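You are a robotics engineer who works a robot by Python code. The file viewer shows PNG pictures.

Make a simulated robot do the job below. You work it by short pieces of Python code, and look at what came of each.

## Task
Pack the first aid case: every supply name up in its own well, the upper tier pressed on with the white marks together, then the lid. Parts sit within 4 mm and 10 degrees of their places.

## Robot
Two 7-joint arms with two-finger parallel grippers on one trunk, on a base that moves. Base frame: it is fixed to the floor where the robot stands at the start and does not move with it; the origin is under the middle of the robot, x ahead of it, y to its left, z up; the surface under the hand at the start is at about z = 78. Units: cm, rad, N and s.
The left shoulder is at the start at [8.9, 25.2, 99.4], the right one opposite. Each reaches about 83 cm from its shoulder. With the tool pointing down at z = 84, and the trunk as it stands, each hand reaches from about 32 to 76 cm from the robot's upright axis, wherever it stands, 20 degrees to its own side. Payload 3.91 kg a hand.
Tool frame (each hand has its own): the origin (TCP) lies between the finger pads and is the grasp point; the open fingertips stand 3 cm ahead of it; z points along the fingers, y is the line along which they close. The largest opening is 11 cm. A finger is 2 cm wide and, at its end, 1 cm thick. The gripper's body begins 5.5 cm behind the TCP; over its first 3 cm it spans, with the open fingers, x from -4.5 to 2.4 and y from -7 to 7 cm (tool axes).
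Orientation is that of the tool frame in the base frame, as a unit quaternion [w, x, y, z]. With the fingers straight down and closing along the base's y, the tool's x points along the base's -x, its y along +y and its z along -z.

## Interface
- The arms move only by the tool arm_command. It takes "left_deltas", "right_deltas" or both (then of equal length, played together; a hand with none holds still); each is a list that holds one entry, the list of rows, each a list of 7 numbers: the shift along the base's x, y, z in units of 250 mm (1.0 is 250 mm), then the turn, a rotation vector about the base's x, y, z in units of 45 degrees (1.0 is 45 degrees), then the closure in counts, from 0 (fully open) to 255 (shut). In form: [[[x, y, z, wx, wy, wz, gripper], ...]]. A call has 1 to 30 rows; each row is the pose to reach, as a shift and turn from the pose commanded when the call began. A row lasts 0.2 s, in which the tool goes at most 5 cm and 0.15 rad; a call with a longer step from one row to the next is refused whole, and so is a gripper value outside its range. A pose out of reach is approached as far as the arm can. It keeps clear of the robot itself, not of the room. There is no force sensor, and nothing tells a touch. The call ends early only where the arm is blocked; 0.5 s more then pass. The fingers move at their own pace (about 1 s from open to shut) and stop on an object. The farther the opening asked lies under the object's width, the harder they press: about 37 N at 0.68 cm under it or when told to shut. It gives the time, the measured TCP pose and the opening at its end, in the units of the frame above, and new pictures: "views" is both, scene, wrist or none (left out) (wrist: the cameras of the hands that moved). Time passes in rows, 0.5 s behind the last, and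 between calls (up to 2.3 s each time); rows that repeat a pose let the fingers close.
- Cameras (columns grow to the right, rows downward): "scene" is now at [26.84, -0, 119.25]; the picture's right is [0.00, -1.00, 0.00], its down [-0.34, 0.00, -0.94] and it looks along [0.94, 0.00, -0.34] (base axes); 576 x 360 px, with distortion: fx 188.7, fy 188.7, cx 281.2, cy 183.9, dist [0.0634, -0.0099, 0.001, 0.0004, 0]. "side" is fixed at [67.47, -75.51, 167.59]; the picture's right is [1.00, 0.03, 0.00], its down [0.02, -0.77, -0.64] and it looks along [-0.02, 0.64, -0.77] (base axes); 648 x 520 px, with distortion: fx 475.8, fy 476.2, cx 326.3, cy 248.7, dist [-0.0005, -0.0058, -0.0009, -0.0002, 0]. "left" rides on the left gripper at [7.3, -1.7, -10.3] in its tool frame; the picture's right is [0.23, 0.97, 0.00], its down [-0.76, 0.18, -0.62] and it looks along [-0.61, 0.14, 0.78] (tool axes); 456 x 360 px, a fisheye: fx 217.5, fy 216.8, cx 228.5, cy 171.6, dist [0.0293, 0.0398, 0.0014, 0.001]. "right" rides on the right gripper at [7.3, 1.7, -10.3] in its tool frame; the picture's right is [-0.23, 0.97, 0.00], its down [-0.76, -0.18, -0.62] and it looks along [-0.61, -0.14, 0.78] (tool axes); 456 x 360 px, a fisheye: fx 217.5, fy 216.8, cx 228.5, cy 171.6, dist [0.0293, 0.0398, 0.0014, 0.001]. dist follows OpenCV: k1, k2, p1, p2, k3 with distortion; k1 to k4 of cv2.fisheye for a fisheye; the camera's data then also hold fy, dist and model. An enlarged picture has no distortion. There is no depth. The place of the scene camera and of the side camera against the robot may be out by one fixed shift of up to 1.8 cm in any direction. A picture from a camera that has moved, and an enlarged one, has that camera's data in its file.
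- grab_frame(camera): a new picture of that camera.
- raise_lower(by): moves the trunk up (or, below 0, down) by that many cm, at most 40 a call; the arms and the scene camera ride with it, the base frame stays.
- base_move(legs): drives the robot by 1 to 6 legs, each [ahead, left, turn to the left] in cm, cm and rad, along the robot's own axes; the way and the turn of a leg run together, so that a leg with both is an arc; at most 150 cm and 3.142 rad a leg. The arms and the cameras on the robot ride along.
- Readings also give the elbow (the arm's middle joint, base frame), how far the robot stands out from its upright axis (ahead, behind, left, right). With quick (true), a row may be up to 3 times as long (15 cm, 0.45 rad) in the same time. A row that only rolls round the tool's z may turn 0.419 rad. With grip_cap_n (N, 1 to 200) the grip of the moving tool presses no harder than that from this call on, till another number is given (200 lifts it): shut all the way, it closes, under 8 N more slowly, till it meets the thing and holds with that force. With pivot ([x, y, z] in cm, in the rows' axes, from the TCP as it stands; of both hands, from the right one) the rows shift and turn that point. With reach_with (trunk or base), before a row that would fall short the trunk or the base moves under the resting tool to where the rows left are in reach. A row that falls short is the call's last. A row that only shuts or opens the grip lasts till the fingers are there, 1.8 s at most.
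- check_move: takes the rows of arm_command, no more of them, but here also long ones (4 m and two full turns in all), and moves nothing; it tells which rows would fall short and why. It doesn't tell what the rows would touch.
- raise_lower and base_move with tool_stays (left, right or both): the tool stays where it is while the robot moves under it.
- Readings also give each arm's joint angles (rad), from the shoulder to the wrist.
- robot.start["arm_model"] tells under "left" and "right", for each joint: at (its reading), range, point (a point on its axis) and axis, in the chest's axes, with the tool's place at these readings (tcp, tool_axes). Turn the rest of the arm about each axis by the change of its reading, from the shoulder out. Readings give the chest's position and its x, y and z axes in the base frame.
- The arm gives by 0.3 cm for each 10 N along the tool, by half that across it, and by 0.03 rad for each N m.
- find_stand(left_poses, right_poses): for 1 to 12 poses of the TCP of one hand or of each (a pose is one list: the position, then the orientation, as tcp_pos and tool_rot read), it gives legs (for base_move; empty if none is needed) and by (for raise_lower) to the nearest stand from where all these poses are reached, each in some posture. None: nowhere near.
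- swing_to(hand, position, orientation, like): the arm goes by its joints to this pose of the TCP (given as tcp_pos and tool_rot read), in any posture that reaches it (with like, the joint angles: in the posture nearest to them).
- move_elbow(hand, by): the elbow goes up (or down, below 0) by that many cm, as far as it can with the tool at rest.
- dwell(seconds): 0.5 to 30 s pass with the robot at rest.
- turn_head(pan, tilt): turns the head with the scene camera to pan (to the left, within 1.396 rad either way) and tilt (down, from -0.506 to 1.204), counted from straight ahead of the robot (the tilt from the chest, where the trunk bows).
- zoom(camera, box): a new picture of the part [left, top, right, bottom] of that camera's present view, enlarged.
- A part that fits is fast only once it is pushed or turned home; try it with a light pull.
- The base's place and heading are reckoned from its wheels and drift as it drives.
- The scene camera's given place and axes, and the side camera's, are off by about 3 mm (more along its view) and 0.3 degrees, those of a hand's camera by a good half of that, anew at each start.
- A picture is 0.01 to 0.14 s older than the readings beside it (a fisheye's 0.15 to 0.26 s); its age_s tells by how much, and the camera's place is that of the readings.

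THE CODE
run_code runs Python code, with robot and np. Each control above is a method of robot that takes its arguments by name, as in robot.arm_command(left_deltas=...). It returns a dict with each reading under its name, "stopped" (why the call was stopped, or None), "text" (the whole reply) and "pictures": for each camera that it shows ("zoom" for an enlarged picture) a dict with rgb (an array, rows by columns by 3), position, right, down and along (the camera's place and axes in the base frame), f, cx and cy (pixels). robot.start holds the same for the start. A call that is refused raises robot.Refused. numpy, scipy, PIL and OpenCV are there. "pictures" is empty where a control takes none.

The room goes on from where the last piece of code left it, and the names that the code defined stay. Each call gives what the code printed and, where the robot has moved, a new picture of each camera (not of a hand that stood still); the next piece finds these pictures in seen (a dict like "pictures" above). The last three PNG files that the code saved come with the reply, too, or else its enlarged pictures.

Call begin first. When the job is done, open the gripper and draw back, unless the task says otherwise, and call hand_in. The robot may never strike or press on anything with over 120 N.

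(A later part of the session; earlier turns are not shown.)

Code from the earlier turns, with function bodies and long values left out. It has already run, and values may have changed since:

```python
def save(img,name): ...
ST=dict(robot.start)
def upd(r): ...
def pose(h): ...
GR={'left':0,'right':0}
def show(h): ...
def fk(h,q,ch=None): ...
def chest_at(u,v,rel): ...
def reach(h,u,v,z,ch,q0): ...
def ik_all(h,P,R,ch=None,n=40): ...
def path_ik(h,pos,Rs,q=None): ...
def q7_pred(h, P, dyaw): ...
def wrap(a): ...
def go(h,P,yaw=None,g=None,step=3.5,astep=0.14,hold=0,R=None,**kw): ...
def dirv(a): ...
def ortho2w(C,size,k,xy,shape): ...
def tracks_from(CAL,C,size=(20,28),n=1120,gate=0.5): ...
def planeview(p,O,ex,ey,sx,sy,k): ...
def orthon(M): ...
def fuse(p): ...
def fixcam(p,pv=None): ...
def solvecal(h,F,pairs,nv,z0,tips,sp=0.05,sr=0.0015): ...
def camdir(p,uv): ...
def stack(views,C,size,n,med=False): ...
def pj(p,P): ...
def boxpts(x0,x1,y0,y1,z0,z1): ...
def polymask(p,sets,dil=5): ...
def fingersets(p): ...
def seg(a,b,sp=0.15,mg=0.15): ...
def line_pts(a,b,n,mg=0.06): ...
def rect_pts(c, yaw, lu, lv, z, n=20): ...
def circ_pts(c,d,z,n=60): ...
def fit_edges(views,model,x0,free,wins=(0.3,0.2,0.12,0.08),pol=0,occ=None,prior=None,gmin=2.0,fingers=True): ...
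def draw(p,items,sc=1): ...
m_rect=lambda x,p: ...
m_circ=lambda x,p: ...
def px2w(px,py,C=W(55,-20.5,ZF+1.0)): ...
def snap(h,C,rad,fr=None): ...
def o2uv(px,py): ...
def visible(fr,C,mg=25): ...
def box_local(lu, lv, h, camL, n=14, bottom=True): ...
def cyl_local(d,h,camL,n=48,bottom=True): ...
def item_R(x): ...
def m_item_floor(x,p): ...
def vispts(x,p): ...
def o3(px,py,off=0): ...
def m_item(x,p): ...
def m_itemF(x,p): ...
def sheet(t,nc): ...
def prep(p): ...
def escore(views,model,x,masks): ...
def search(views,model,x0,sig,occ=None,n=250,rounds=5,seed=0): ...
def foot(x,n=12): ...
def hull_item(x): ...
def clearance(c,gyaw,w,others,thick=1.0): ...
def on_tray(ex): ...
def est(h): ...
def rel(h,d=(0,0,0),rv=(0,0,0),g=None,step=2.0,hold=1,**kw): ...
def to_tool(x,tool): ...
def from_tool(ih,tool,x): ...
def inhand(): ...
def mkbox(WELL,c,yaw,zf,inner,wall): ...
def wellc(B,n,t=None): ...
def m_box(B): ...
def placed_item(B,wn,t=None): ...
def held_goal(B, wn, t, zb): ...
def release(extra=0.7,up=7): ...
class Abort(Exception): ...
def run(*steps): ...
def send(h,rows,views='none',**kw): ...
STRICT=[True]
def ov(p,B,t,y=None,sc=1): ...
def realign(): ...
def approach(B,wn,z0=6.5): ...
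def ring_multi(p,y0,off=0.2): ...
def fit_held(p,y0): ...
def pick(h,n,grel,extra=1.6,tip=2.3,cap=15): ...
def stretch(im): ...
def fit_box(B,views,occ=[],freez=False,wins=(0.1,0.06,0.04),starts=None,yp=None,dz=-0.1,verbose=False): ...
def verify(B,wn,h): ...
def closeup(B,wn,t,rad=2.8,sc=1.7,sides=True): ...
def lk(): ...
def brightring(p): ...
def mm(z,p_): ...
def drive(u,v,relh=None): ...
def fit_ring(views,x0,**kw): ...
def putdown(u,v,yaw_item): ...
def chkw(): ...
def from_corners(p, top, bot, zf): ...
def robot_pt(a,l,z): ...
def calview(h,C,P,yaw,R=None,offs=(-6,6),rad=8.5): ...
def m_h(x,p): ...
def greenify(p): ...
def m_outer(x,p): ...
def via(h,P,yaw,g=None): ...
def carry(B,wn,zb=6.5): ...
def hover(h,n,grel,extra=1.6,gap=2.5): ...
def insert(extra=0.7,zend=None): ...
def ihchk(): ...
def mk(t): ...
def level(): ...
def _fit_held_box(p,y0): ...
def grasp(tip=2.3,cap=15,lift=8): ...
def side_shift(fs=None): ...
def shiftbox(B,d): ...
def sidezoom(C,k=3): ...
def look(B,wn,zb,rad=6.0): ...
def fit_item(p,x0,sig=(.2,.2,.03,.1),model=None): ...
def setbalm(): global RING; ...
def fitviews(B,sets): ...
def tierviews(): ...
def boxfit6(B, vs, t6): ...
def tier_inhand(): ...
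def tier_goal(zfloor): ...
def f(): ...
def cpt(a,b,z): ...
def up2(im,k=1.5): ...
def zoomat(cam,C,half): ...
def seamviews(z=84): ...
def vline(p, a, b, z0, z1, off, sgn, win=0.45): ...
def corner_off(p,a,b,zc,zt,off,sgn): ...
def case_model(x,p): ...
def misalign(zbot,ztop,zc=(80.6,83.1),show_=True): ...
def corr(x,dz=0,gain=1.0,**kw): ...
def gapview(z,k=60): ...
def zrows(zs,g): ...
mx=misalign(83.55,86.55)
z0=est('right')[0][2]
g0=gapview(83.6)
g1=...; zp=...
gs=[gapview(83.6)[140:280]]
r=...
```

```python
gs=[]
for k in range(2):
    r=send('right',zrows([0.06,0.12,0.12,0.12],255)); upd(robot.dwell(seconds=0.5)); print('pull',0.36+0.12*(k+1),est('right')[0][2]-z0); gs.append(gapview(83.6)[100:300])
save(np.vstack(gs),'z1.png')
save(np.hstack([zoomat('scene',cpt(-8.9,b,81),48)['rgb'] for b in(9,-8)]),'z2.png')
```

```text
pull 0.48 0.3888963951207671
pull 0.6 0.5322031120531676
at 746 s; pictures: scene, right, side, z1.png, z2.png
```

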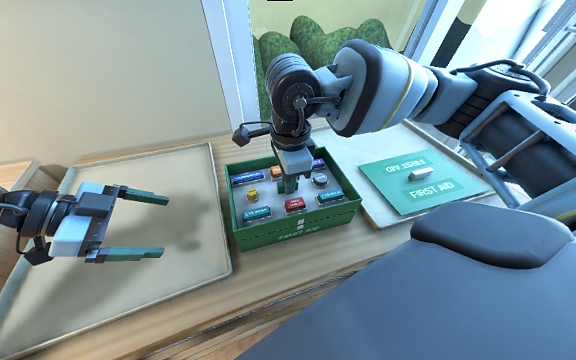

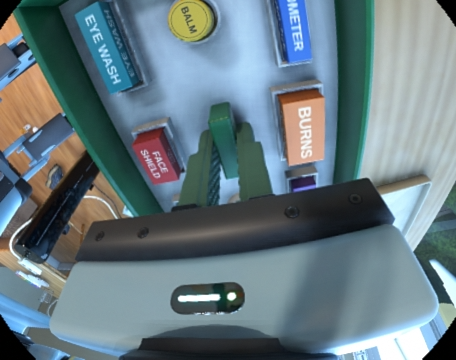

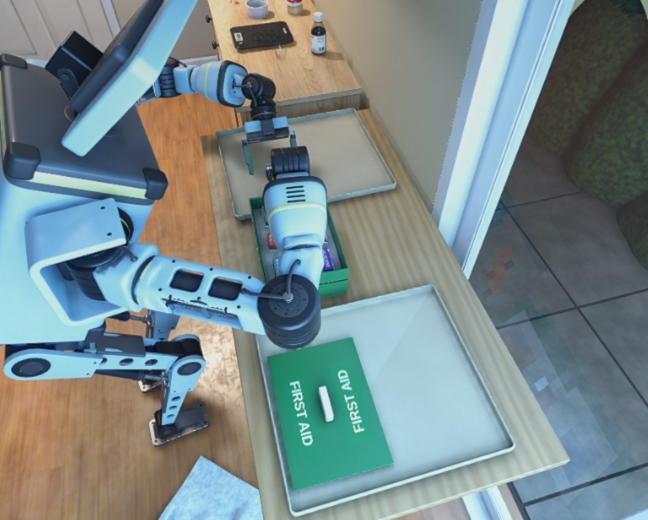

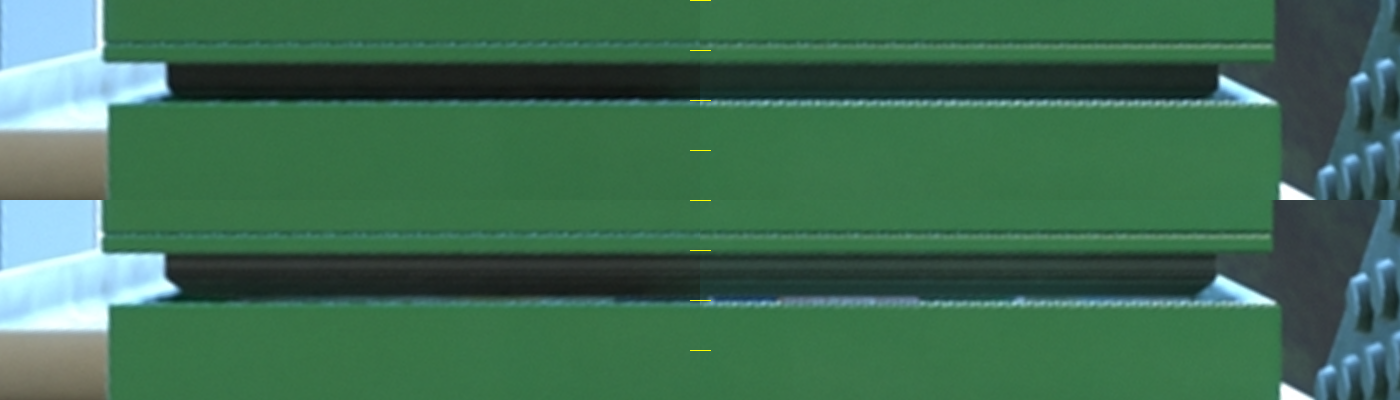

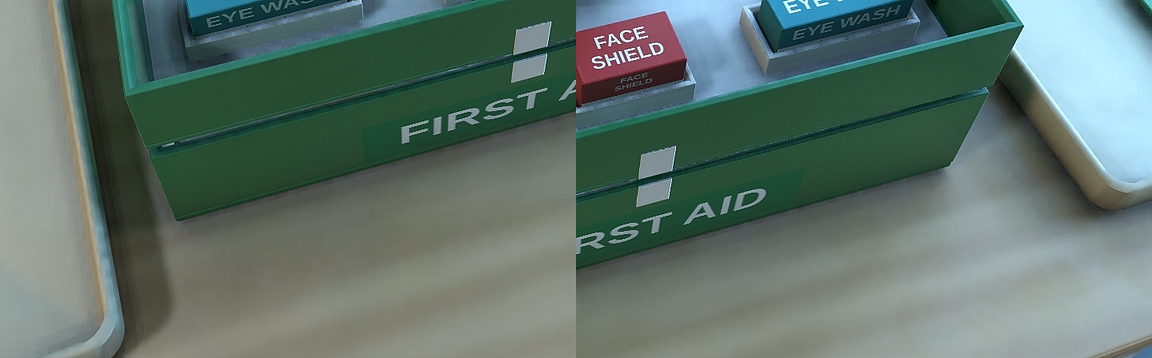

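```python
mx=misalign(84.05,87.05)
corr(mx,-0.53,gain=0.6,step=0.12,hold=3); mx=misalign(83.55,86.55); z0=est('right')[0][2]; print(z0)
gs=[gapview(83.6)[140:280]]
if np.abs(mx[:2]).max()<0.1:
    r=send('right',zrows(list(np.arange(1,12)*-0.15)+[-1.65]*8+[-1.2,-0.8,-0.4,0,0,0],255)); print(r['stopped']); upd(robot.dwell(seconds=0.5)); print('neutral',est('right')[0][2]-z0); gs.append(gapview(83.6)[140:280])
    r=send('right',zrows([0.07,0.14,0.2,0.2,0.2],255)); upd(robot.dwell(seconds=0.5)); print('pull 0.2',est('right')[0][2]-z0); gs.append(gapview(83.6)[140:280])
    r=send('right',zrows([-0.15,-0.3,-0.3],255)); upd(robot.dwell(seconds=0.5)); gs.append(gapview(83.6)[140:280])
save(np.vstack(gs),'z3.png')
```

```text
corner 8.9 12.75 inward -0.050 [-0.95 -0.39  8.74] (30, 30)
  corner -8.9 12.75 inward 0.042 [  1.05  -0.23 -11.33] (30, 29)
  corner -8.9 12.75 inward 0.002 [ 0.23 -1.07  6.58] (30, 30)
  corner -8.9 -12.75 inward 0.050 [0.87 0.7  4.94] (30, 27)
upper part off by du 0.047 dv 0.011 dyaw 0.02 deg res [ 0.  0. -0.  0.]
  corner 8.9 12.75 inward 0.092 [-0.95 -0.39  8.75] (30, 30)
  corner -8.9 12.75 inward -0.084 [  1.05  -0.23 -11.32] (30, 29)
  corner -8.9 12.75 inward 0.054 [ 0.23 -1.06  6.54] (30, 30)
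  corner -8.9 -12.75 inward -0.074 [0.87 0.69 4.92] (30, 21)
upper part off by du -0.062 dv -0.048 dyaw 0.12 deg res [ 0.    0.01 -0.   -0.  ]
87.26869943096973
None
neutral 0.011950048178661632
pull 0.2 0.2928676977715412
at 757 s; pictures: scene, right, side, z1.png, z2.png, z3.png
```

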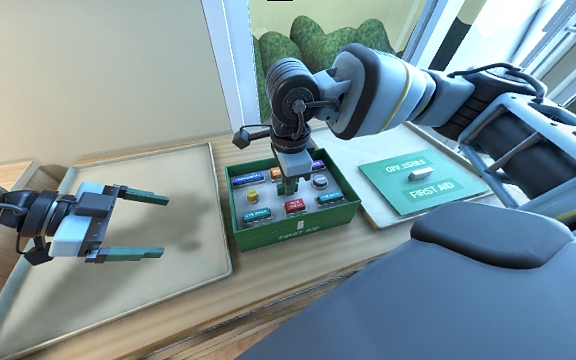

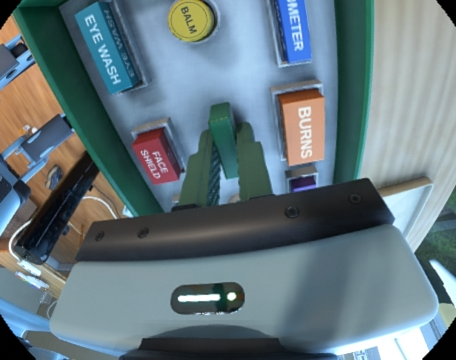

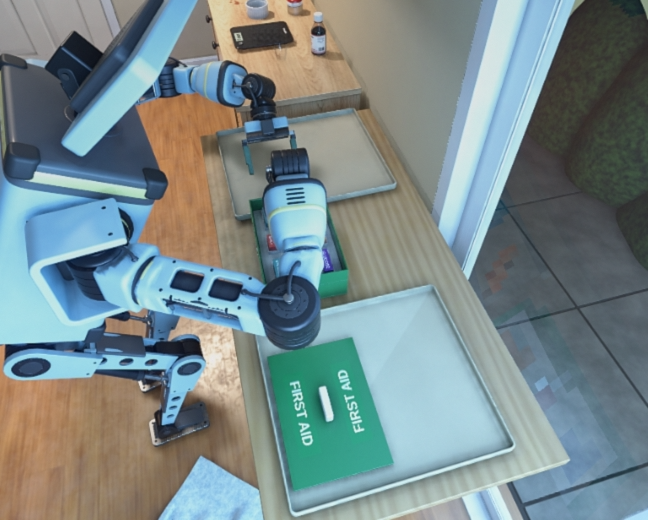

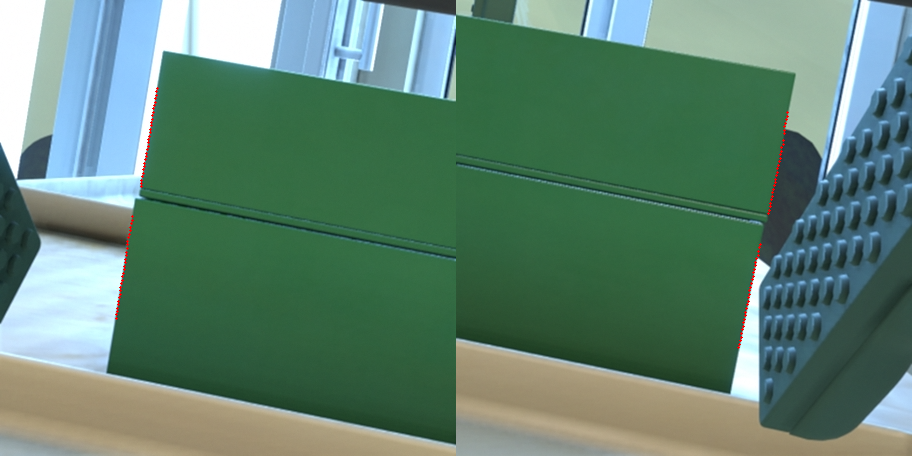

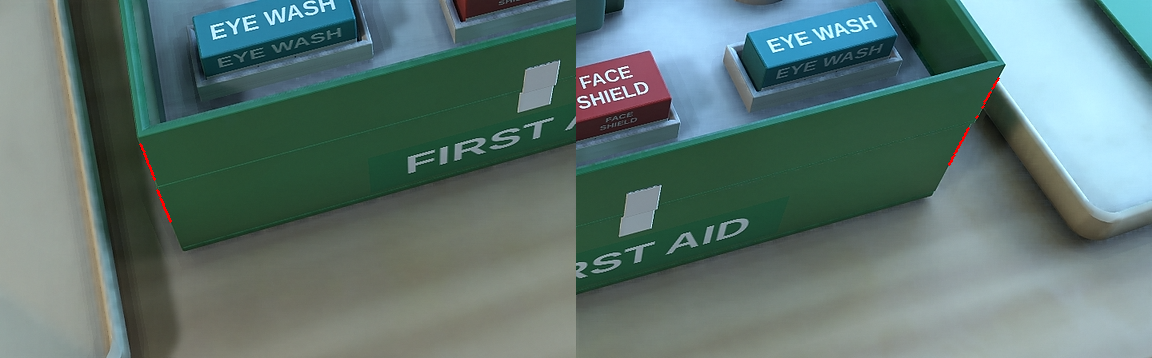

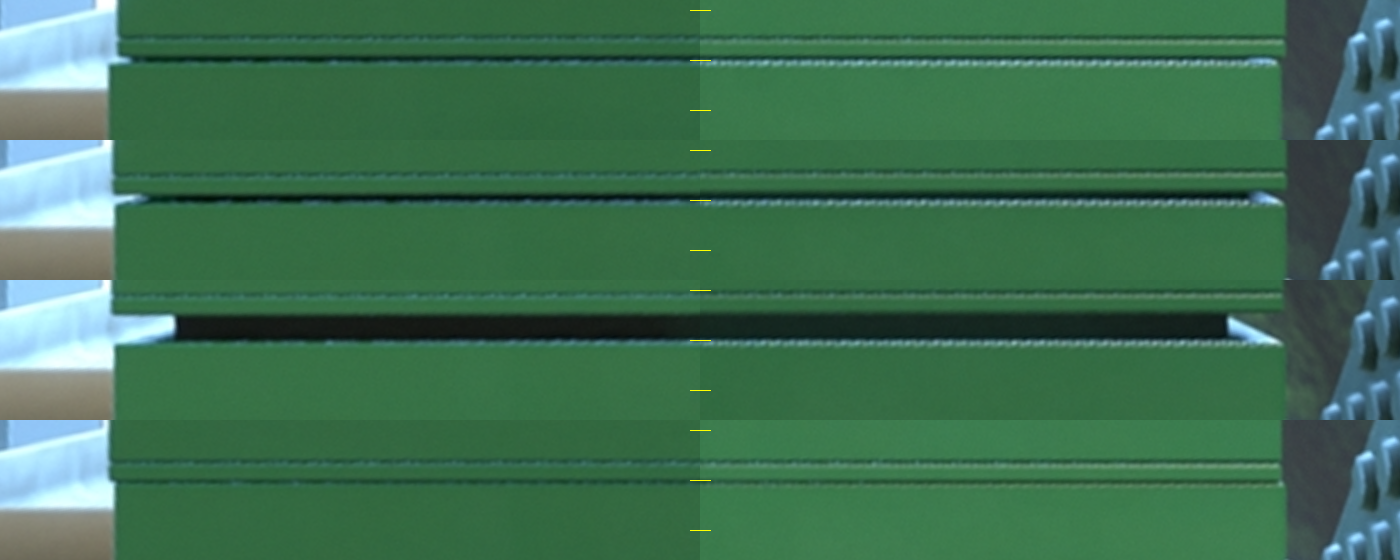

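```python
import inspect
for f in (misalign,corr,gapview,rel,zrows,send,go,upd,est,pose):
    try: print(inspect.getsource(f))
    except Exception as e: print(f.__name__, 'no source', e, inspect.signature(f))
show('right'); show('left')
print(misalign(83.55,86.55))
g=gapview(83.6)
print(type(g))
```

```text
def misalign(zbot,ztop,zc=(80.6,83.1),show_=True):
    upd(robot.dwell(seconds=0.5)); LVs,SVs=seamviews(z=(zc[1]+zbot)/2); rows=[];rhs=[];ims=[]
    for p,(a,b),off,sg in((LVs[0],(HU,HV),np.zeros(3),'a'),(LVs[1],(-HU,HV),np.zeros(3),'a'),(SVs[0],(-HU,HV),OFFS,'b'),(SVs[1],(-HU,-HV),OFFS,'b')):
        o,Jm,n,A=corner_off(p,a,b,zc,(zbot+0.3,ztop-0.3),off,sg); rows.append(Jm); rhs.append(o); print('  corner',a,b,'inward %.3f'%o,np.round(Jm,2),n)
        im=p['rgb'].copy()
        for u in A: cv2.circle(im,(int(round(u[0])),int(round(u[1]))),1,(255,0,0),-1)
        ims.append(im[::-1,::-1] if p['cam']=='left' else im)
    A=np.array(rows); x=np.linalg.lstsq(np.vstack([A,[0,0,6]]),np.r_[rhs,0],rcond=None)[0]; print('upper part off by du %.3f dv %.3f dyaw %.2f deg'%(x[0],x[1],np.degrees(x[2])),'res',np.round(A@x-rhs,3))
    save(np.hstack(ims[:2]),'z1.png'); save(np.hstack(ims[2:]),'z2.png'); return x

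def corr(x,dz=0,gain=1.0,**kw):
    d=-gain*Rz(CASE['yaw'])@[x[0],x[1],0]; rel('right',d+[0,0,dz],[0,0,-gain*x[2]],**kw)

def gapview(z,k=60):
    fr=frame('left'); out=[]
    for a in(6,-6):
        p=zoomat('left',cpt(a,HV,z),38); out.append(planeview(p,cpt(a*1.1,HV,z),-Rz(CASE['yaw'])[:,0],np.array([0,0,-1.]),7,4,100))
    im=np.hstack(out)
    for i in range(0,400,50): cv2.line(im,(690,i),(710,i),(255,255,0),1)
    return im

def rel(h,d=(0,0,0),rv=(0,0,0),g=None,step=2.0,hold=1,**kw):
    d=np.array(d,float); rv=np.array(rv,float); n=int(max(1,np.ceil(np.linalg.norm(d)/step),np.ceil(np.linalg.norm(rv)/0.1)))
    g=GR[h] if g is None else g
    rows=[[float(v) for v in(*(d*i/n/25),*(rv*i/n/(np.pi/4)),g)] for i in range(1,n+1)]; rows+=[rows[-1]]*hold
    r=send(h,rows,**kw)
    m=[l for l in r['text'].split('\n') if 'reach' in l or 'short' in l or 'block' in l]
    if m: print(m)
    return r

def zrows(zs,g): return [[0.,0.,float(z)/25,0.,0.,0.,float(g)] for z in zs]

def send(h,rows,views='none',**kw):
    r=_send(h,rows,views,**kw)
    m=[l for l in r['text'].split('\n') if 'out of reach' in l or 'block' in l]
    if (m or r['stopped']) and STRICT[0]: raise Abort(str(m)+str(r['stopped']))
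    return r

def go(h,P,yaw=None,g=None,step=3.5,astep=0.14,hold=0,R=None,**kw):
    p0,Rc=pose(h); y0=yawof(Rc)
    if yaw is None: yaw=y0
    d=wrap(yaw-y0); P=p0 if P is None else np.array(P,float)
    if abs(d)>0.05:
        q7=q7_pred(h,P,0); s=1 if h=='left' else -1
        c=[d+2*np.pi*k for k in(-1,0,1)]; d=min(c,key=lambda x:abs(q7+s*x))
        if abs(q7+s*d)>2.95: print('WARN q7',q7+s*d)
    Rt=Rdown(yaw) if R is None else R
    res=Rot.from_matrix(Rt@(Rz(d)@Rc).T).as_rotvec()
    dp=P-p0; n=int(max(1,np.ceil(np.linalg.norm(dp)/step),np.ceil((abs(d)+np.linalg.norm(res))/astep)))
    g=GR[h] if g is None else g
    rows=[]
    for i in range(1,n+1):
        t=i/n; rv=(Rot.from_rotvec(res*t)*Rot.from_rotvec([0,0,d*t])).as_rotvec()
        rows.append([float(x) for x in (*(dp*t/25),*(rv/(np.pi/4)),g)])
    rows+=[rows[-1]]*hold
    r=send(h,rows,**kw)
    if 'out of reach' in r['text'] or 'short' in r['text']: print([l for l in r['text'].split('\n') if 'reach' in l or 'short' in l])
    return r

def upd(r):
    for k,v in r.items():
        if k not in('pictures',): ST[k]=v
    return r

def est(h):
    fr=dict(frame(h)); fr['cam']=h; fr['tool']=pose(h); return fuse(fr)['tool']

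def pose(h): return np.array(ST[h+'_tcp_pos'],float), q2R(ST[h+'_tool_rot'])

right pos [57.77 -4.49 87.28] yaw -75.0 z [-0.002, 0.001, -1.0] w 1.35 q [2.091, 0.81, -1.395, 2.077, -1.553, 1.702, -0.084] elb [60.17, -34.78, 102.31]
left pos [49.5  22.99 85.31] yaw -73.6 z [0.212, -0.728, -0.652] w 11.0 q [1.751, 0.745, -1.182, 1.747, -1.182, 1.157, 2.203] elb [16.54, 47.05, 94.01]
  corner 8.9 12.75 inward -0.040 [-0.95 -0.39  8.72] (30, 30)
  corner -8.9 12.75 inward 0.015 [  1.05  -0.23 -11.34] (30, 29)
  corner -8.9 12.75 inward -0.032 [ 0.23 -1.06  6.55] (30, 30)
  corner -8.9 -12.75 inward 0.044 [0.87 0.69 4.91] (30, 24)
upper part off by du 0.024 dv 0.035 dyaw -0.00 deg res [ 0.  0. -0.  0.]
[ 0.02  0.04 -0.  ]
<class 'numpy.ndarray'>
at 757 s; pictures: scene, side, z1.png, z2.png
```

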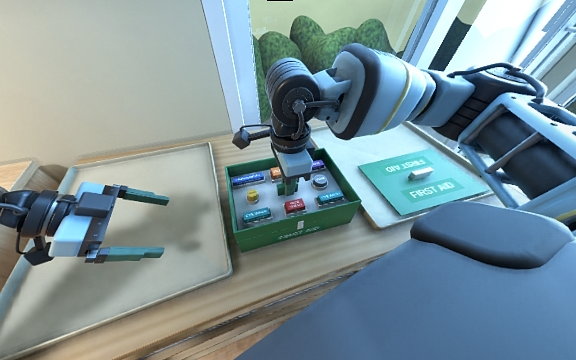

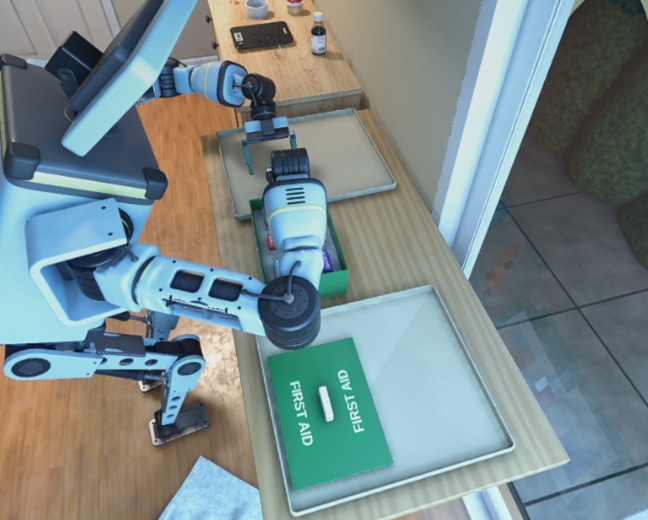

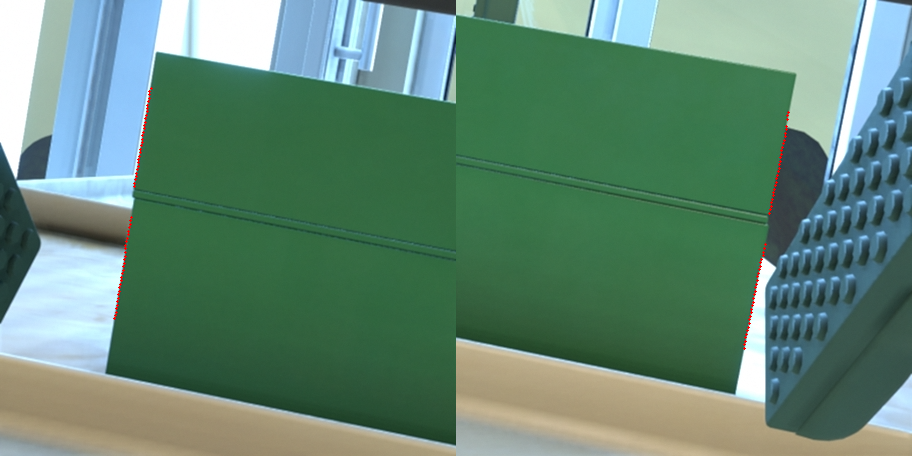

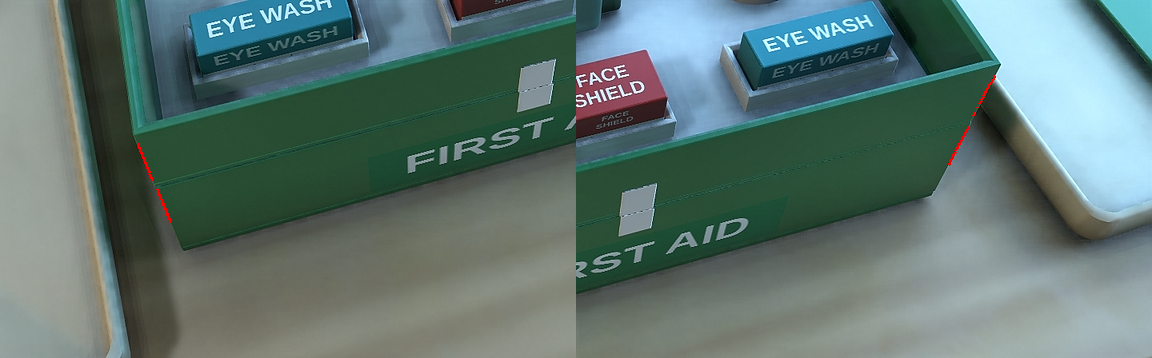

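```python
def tz(n=1):
    return pose('right')[0][2]
g0=gapview(83.6)
print('z0',tz(), GR['right'])
r=send('right',zrows([-0.4,-0.8,-1.2,-1.65,-1.65,-1.65,-1.65],GR['right'])); print('pressed',tz(),r['stopped'],ST['right_opening'] if 'right_opening' in ST else '')
upd(robot.dwell(seconds=1.0)); print('after dwell',tz())
g1=gapview(83.6)
r=send('right',zrows([0.2,0.4,0.6,0.8,1.0,1.0],GR['right'])); print('back 1.0',tz())
upd(robot.dwell(seconds=0.5))
r=send('right',zrows([0.1,0.2,0.3,0.4,0.5,0.5],GR['right'])); print('back 1.5',tz())
upd(robot.dwell(seconds=0.5))
g2=gapview(83.6)
save(np.vstack([g0[100:300],g1[100:300],g2[100:300]]),'gap.png')
show('right')
```

```text
z0 87.28 255.0
pressed 87.27 None 
after dwell 87.27
back 1.0 87.27
back 1.5 87.27
right pos [57.76 -4.48 87.27] yaw -75.0 z [0.001, 0.004, -1.0] w 1.35 q [2.112, 0.812, -1.41, 2.079, -1.545, 1.693, -0.082] elb [60.31, -34.87, 102.05]
at 764 s; pictures: scene, side, gap.png
```

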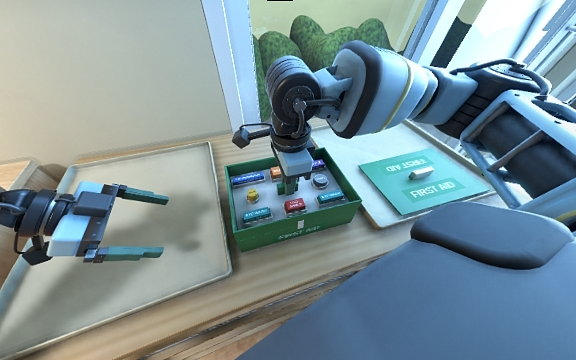

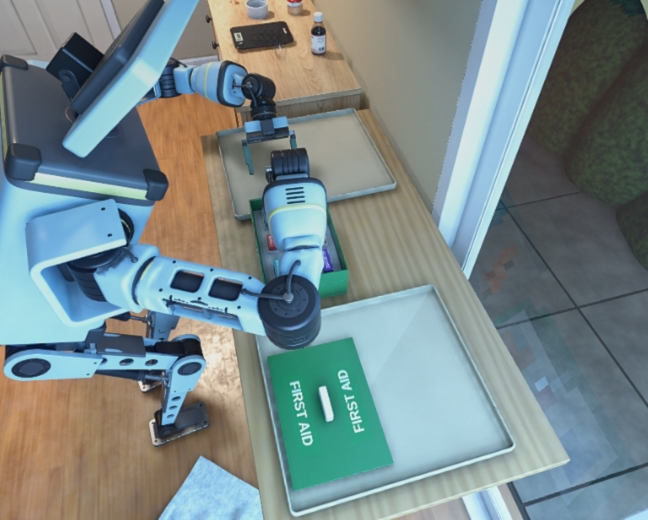

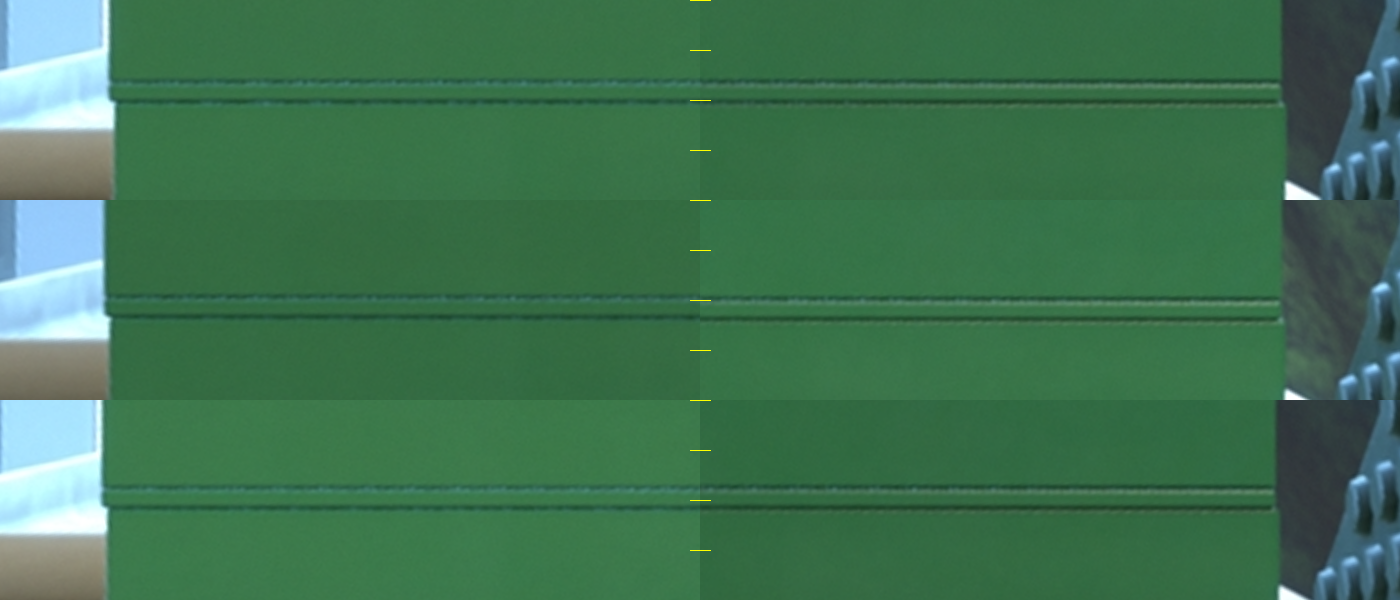

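```python
def seamprof(g):
    out=[]
    for x0,x1 in((200,600),(800,1200)):
        pr=g[120:280,x0:x1].astype(float).mean(axis=(1,2)); pr=pr-np.median(pr)
        from scipy.signal import find_peaks
        pk,_=find_peaks(-pr,prominence=3); out.append([(int(k)+120,round(float(pr[k]),0)) for k in pk])
    return out
for g in(g0,g1,g2): print(seamprof(g))
gs=[]
for i in range(4):
    r=send('right',zrows([0.05,0.1,0.1],GR['right'])); upd(robot.dwell(seconds=0.5))
    g=gapview(83.6); gs.append(g[120:280]); print(i,'cum %.2f'%(0.1*(i+1)-0.15),tz(),seamprof(g))
    if tz()>87.42: break
save(np.vstack(gs),'gap.png')
```

```text
[[(180, -12.0), (201, -21.0)], [(180, -20.0), (201, -27.0)]]
[[(195, -10.0), (216, -20.0)], [(198, -21.0), (218, -27.0), (228, -1.0)]]
[[(186, -12.0), (207, -23.0)], [(186, -20.0), (207, -27.0), (216, -2.0)]]
0 cum -0.05 87.27 [[(187, -10.0), (208, -21.0)], [(188, -22.0), (209, -30.0), (218, -2.0)]]
1 cum 0.05 87.29 [[(187, -11.0), (207, -16.0)], [(187, -20.0), (206, -14.0)]]
2 cum 0.15 87.36 [[(186, -11.0), (207, -19.0)], [(181, -20.0), (204, -50.0)]]
3 cum 0.25 87.46 [[(181, -10.0), (205, -53.0)], [(175, -19.0), (203, -58.0)]]
at 768 s; pictures: scene, side, gap.png
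```

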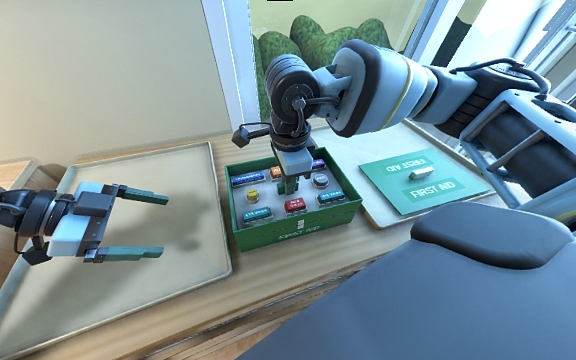

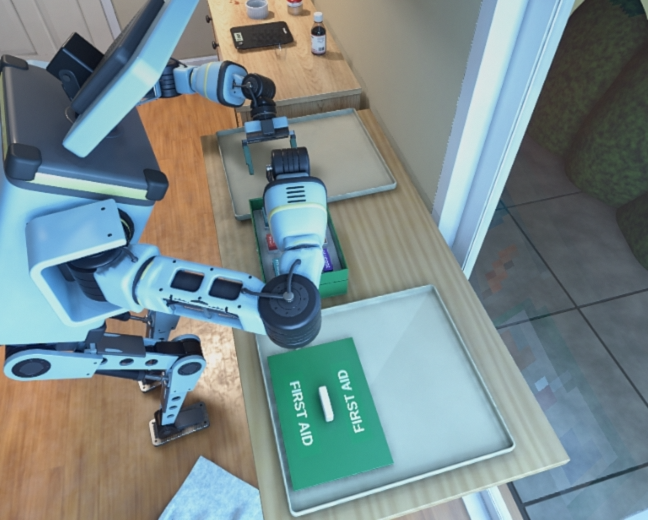

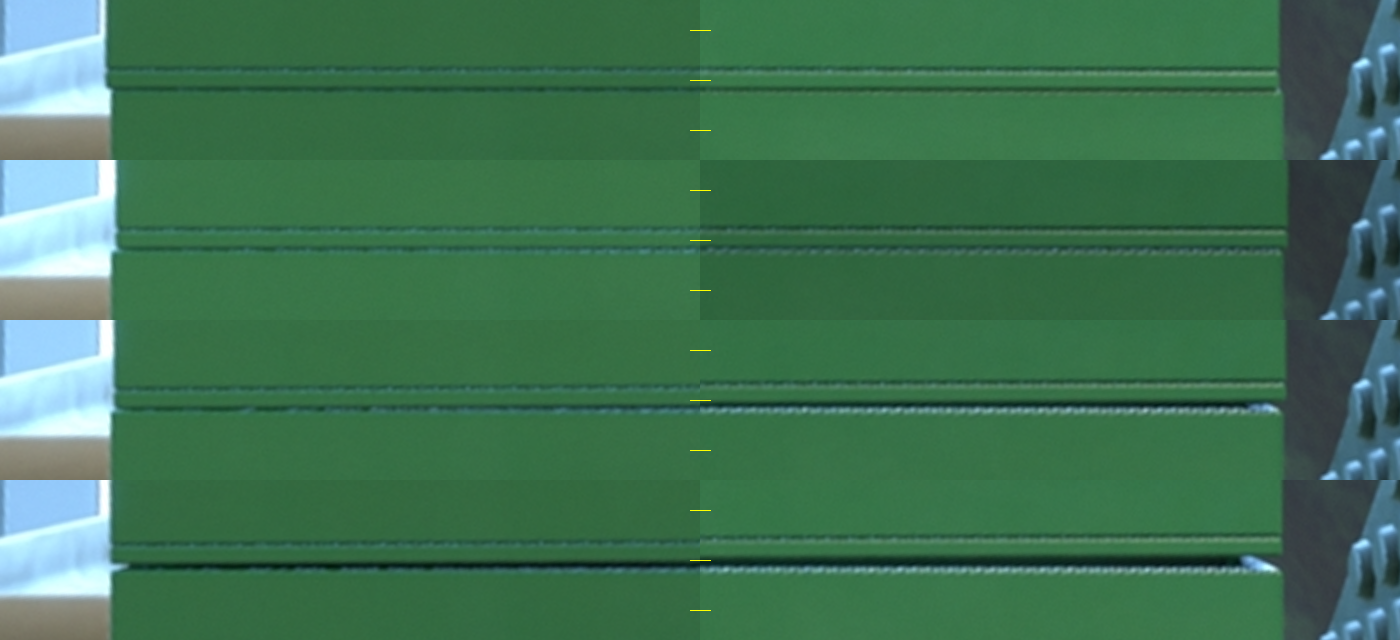

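```python
r=send('right',zrows([0.3,0.7,1.2,1.8,2.4,2.4,2.4],GR['right'])); upd(robot.dwell(seconds=0.5)); print(tz())
gA=gapview(84.6)
r=send('right',zrows([-0.5,-1.0,-1.4,-1.6,-1.6],GR['right'])); print(tz())
dz=tz()-87.27
mx=misalign(83.55+dz,86.55+dz)
gB=gapview(83.6)
save(np.vstack([gA,gB]),'gap.png')
```

```text
89.77
88.32
  corner 8.9 12.75 inward 0.018 [-0.95 -0.39  8.74] (30, 30)
  corner -8.9 12.75 inward -0.001 [  1.05  -0.23 -11.35] (30, 29)
  corner -8.9 12.75 inward 0.042 [ 0.23 -1.07  6.62] (30, 30)
  corner -8.9 -12.75 inward -0.021 [0.88 0.7  5.01] (30, 26)
upper part off by du -0.000 dv -0.035 dyaw 0.04 deg res [ 0.  0. -0. -0.]
at 772 s; pictures: scene, right, side, z1.png, z2.png, gap.png
```

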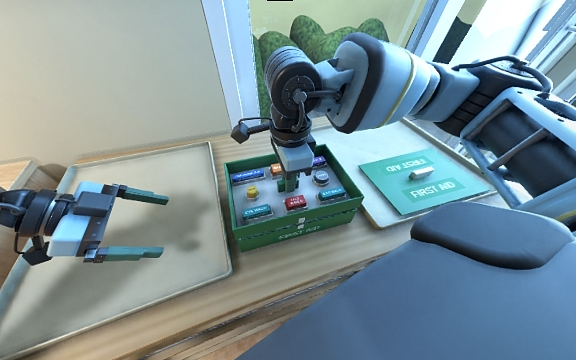

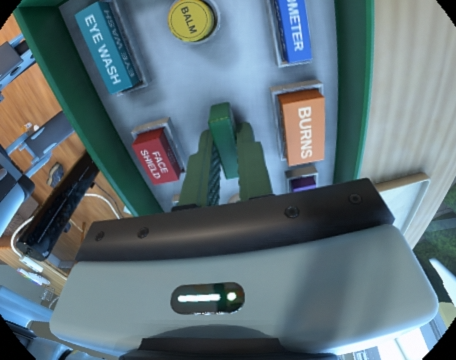

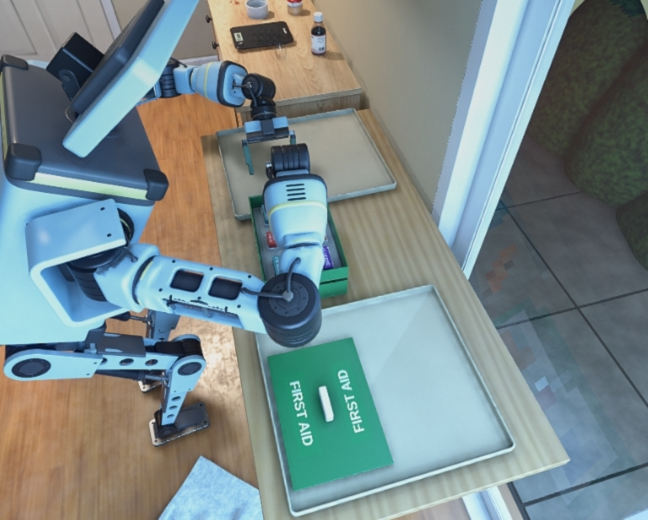

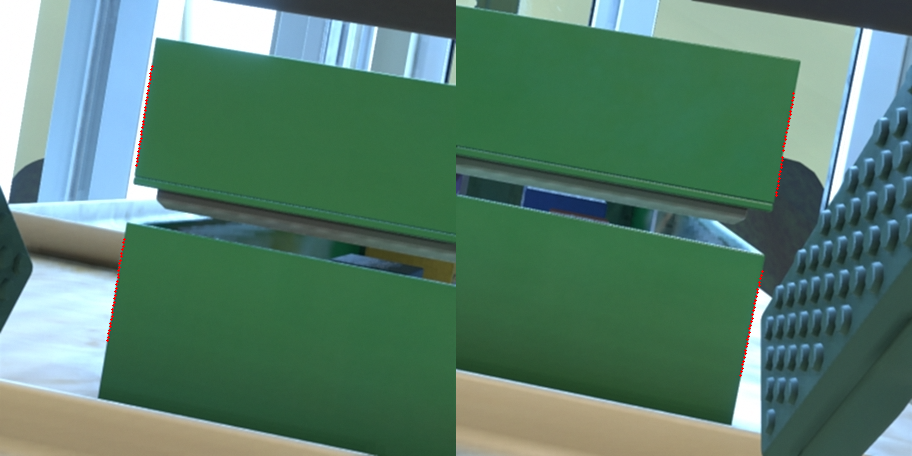

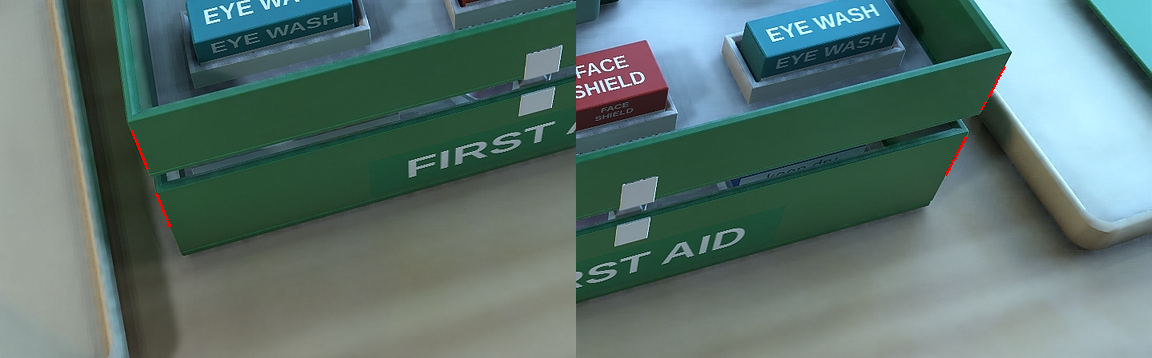

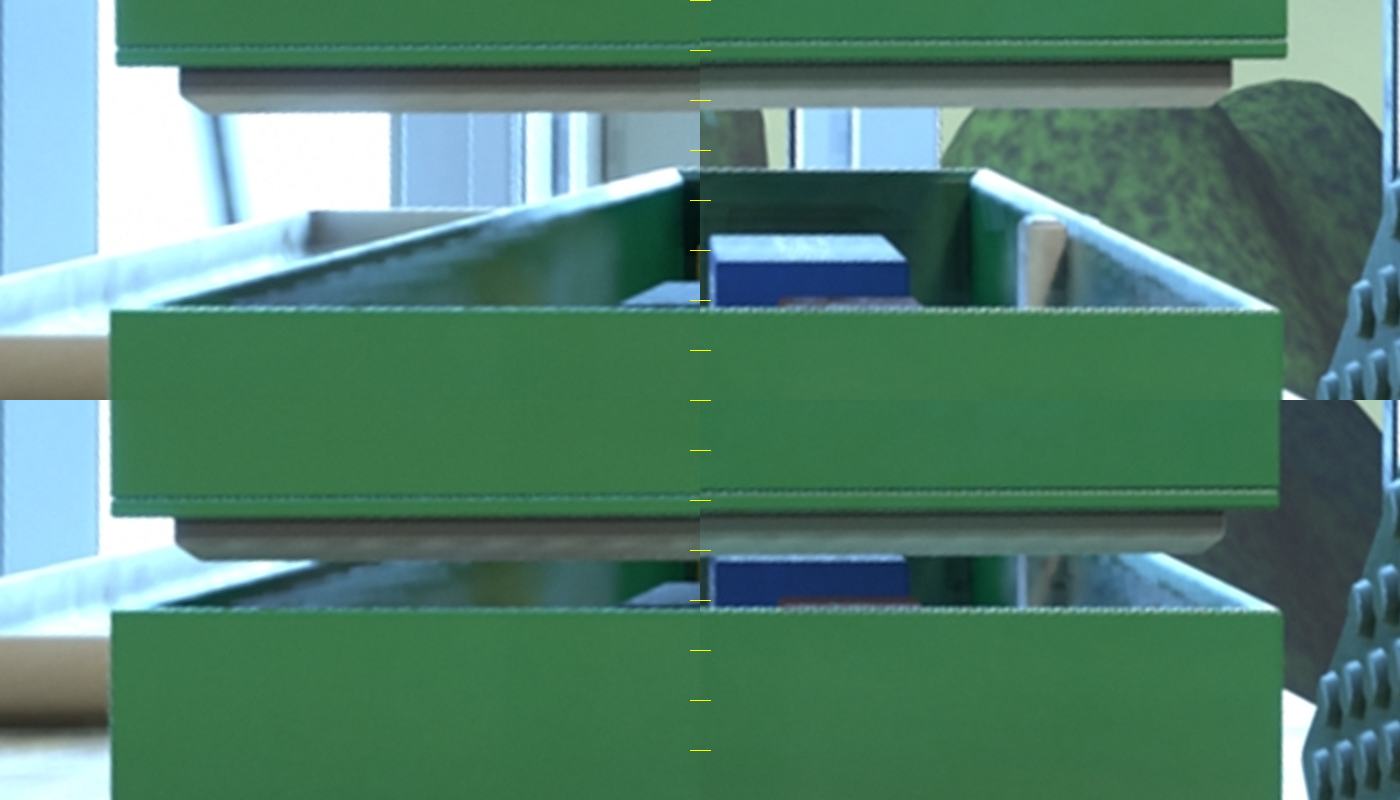

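```python
cum=1.05; gs=[]
for d in (-0.35,-0.2,-0.1,-0.1,-0.1,-0.1,-0.1,-0.1,-0.1):
    r=send('right',zrows([d/2,d,d],GR['right'])); upd(robot.dwell(seconds=0.5)); cum+=d
    g=gapview(83.6); gs.append(g[120:250]); print('cum %.2f'%cum,'meas %.2f'%(tz()-87.27),seamprof(g))
save(np.vstack(gs),'gap.png')
```

```text
cum 0.70 meas 0.69 [[(132, -6.0), (157, -41.0), (192, -48.0)], [(125, -17.0), (151, -37.0), (185, -21.0), (196, -12.0)]]
cum 0.50 meas 0.45 [[(150, -6.0), (203, -62.0)], [(144, -17.0), (169, -42.0), (191, -47.0), (203, -48.0)]]
cum 0.40 meas 0.40 [[(164, -6.0), (203, -62.0)], [(157, -17.0), (202, -53.0)]]
cum 0.30 meas 0.24 [[(168, -6.0), (202, -60.0)], [(162, -19.0), (202, -57.0)]]
cum 0.20 meas 0.17 [[(183, -10.0), (206, -43.0)], [(177, -18.0), (202, -55.0), (217, -2.0)]]
cum 0.10 meas 0.06 [[(186, -12.0), (206, -18.0)], [(186, -22.0), (205, -15.0)]]
cum 0.00 meas 0.06 [[(187, -10.0), (207, -17.0)], [(187, -21.0), (206, -14.0)]]
cum -0.10 meas 0.06 [[(185, -11.0), (206, -17.0)], [(186, -22.0), (206, -15.0)]]
cum -0.20 meas 0.06 [[(185, -11.0), (205, -18.0)], [(185, -22.0), (205, -15.0)]]
at 783 s; pictures: scene, right, side, gap.png
```

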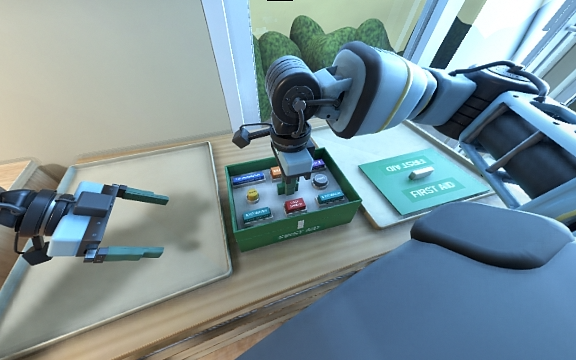

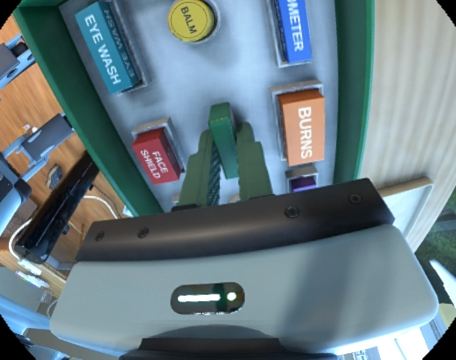

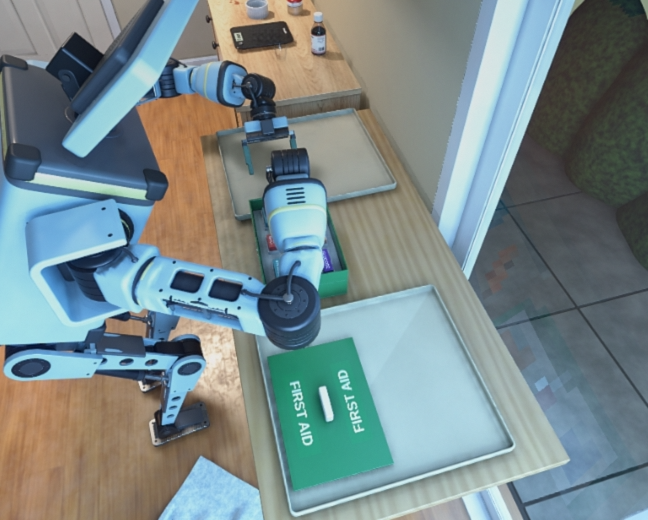

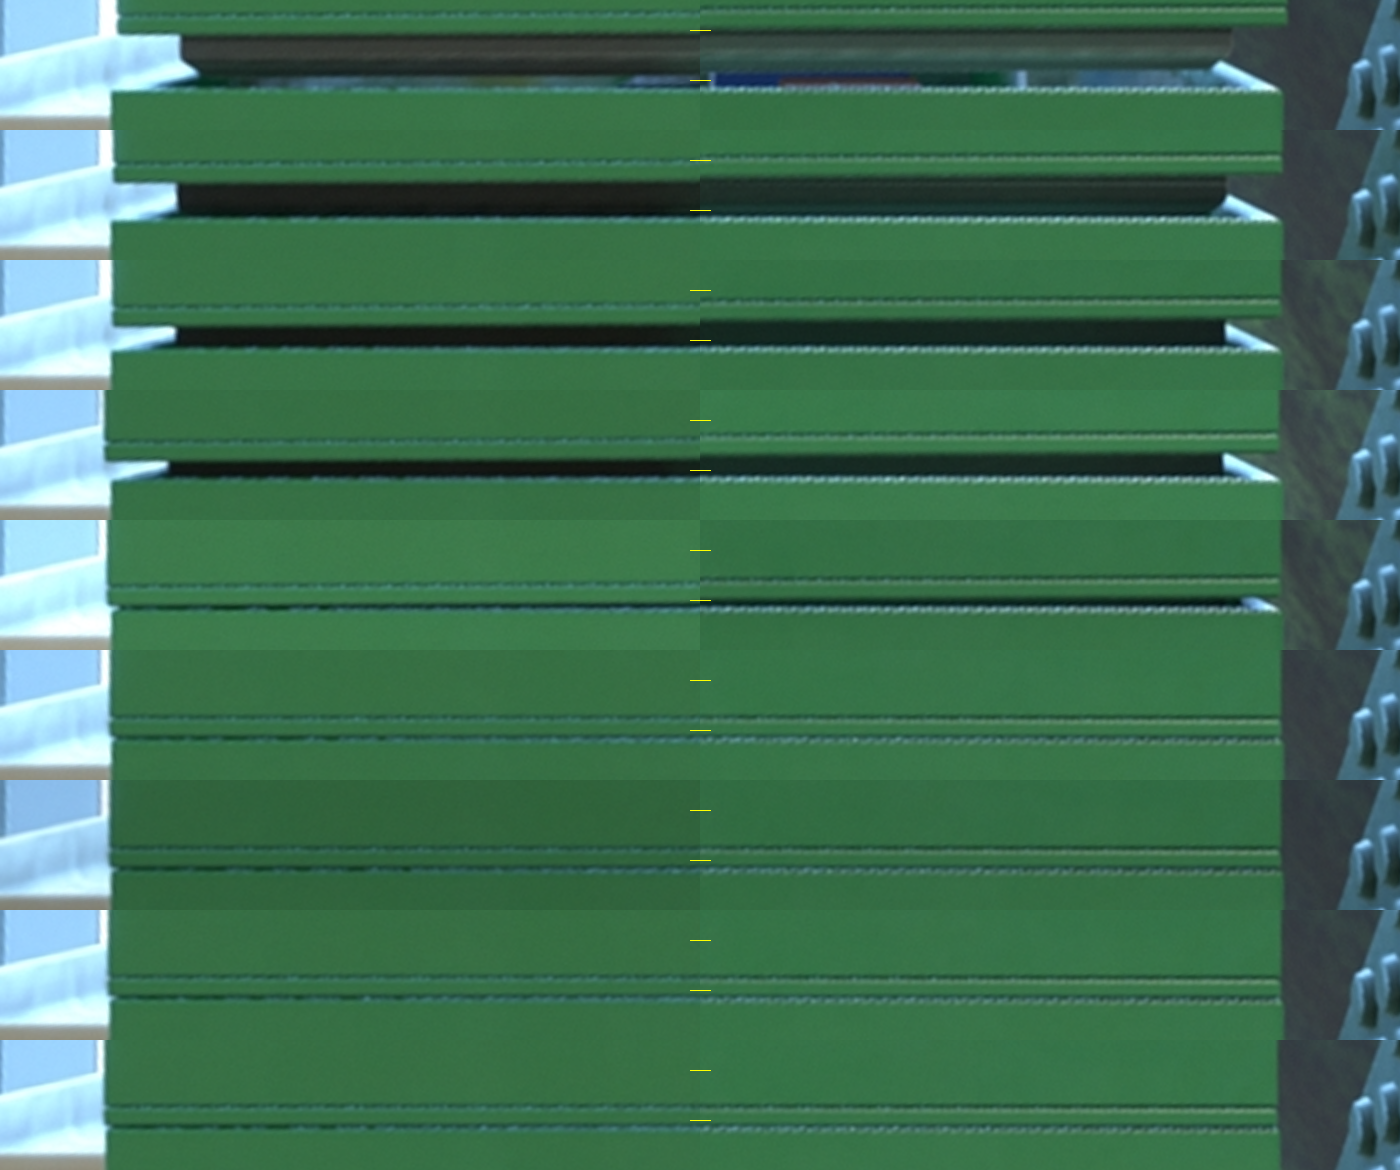

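```python
def zmove(d,step=0.35,hold=2,dw=0.5):
    global cum
    n=int(max(1,np.ceil(abs(d)/step))); r=send('right',zrows([d*(i+1)/n for i in range(n)]+[d]*hold,GR['right'])); cum+=d
    if r['stopped']: print('STOPPED',r['stopped'])
    if dw: upd(robot.dwell(seconds=dw))
    return r
gs=[]
def log(z=83.6,z0=87.27):
    g=gapview(z); gs.append(g[130:250]); print('cum %.2f'%cum,'meas %.2f'%(tz()-z0),np.round(pose('right')[0][:2],2),seamprof(g))
zmove(-1.4,dw=1.0); log()
zmove(1.0,step=0.25); log()
zmove(0.5,step=0.15); log()
for i in range(4):
    zmove(0.1,step=0.05,hold=1); log()
    if tz()-87.27>0.17: break
save(np.vstack(gs),'gap.png')
```

```text
cum -1.60 meas 0.06 [57.93 -4.5 ] [[(186, -13.0), (207, -21.0)], [(187, -21.0), (207, -15.0)]]
cum -0.60 meas 0.06 [57.93 -4.5 ] [[(195, -11.0), (215, -17.0)], [(196, -21.0), (216, -14.0)]]
cum -0.10 meas 0.06 [57.93 -4.5 ] [[(196, -10.0), (216, -16.0)], [(197, -24.0), (216, -16.0)]]
cum 0.00 meas 0.06 [57.93 -4.5 ] [[(196, -12.0), (216, -19.0)], [(197, -20.0), (216, -14.0)]]
cum 0.10 meas 0.06 [57.93 -4.5 ] [[(199, -11.0), (219, -18.0)], [(197, -22.0), (216, -15.0)]]
cum 0.20 meas 0.06 [57.93 -4.5 ] [[(199, -11.0), (219, -19.0)], [(197, -22.0), (216, -15.0)]]
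cum 0.30 meas 0.06 [57.98 -4.5 ] [[(199, -11.0), (219, -17.0)], [(197, -22.0), (216, -15.0)]]
at 793 s; pictures: scene, side, gap.png
```

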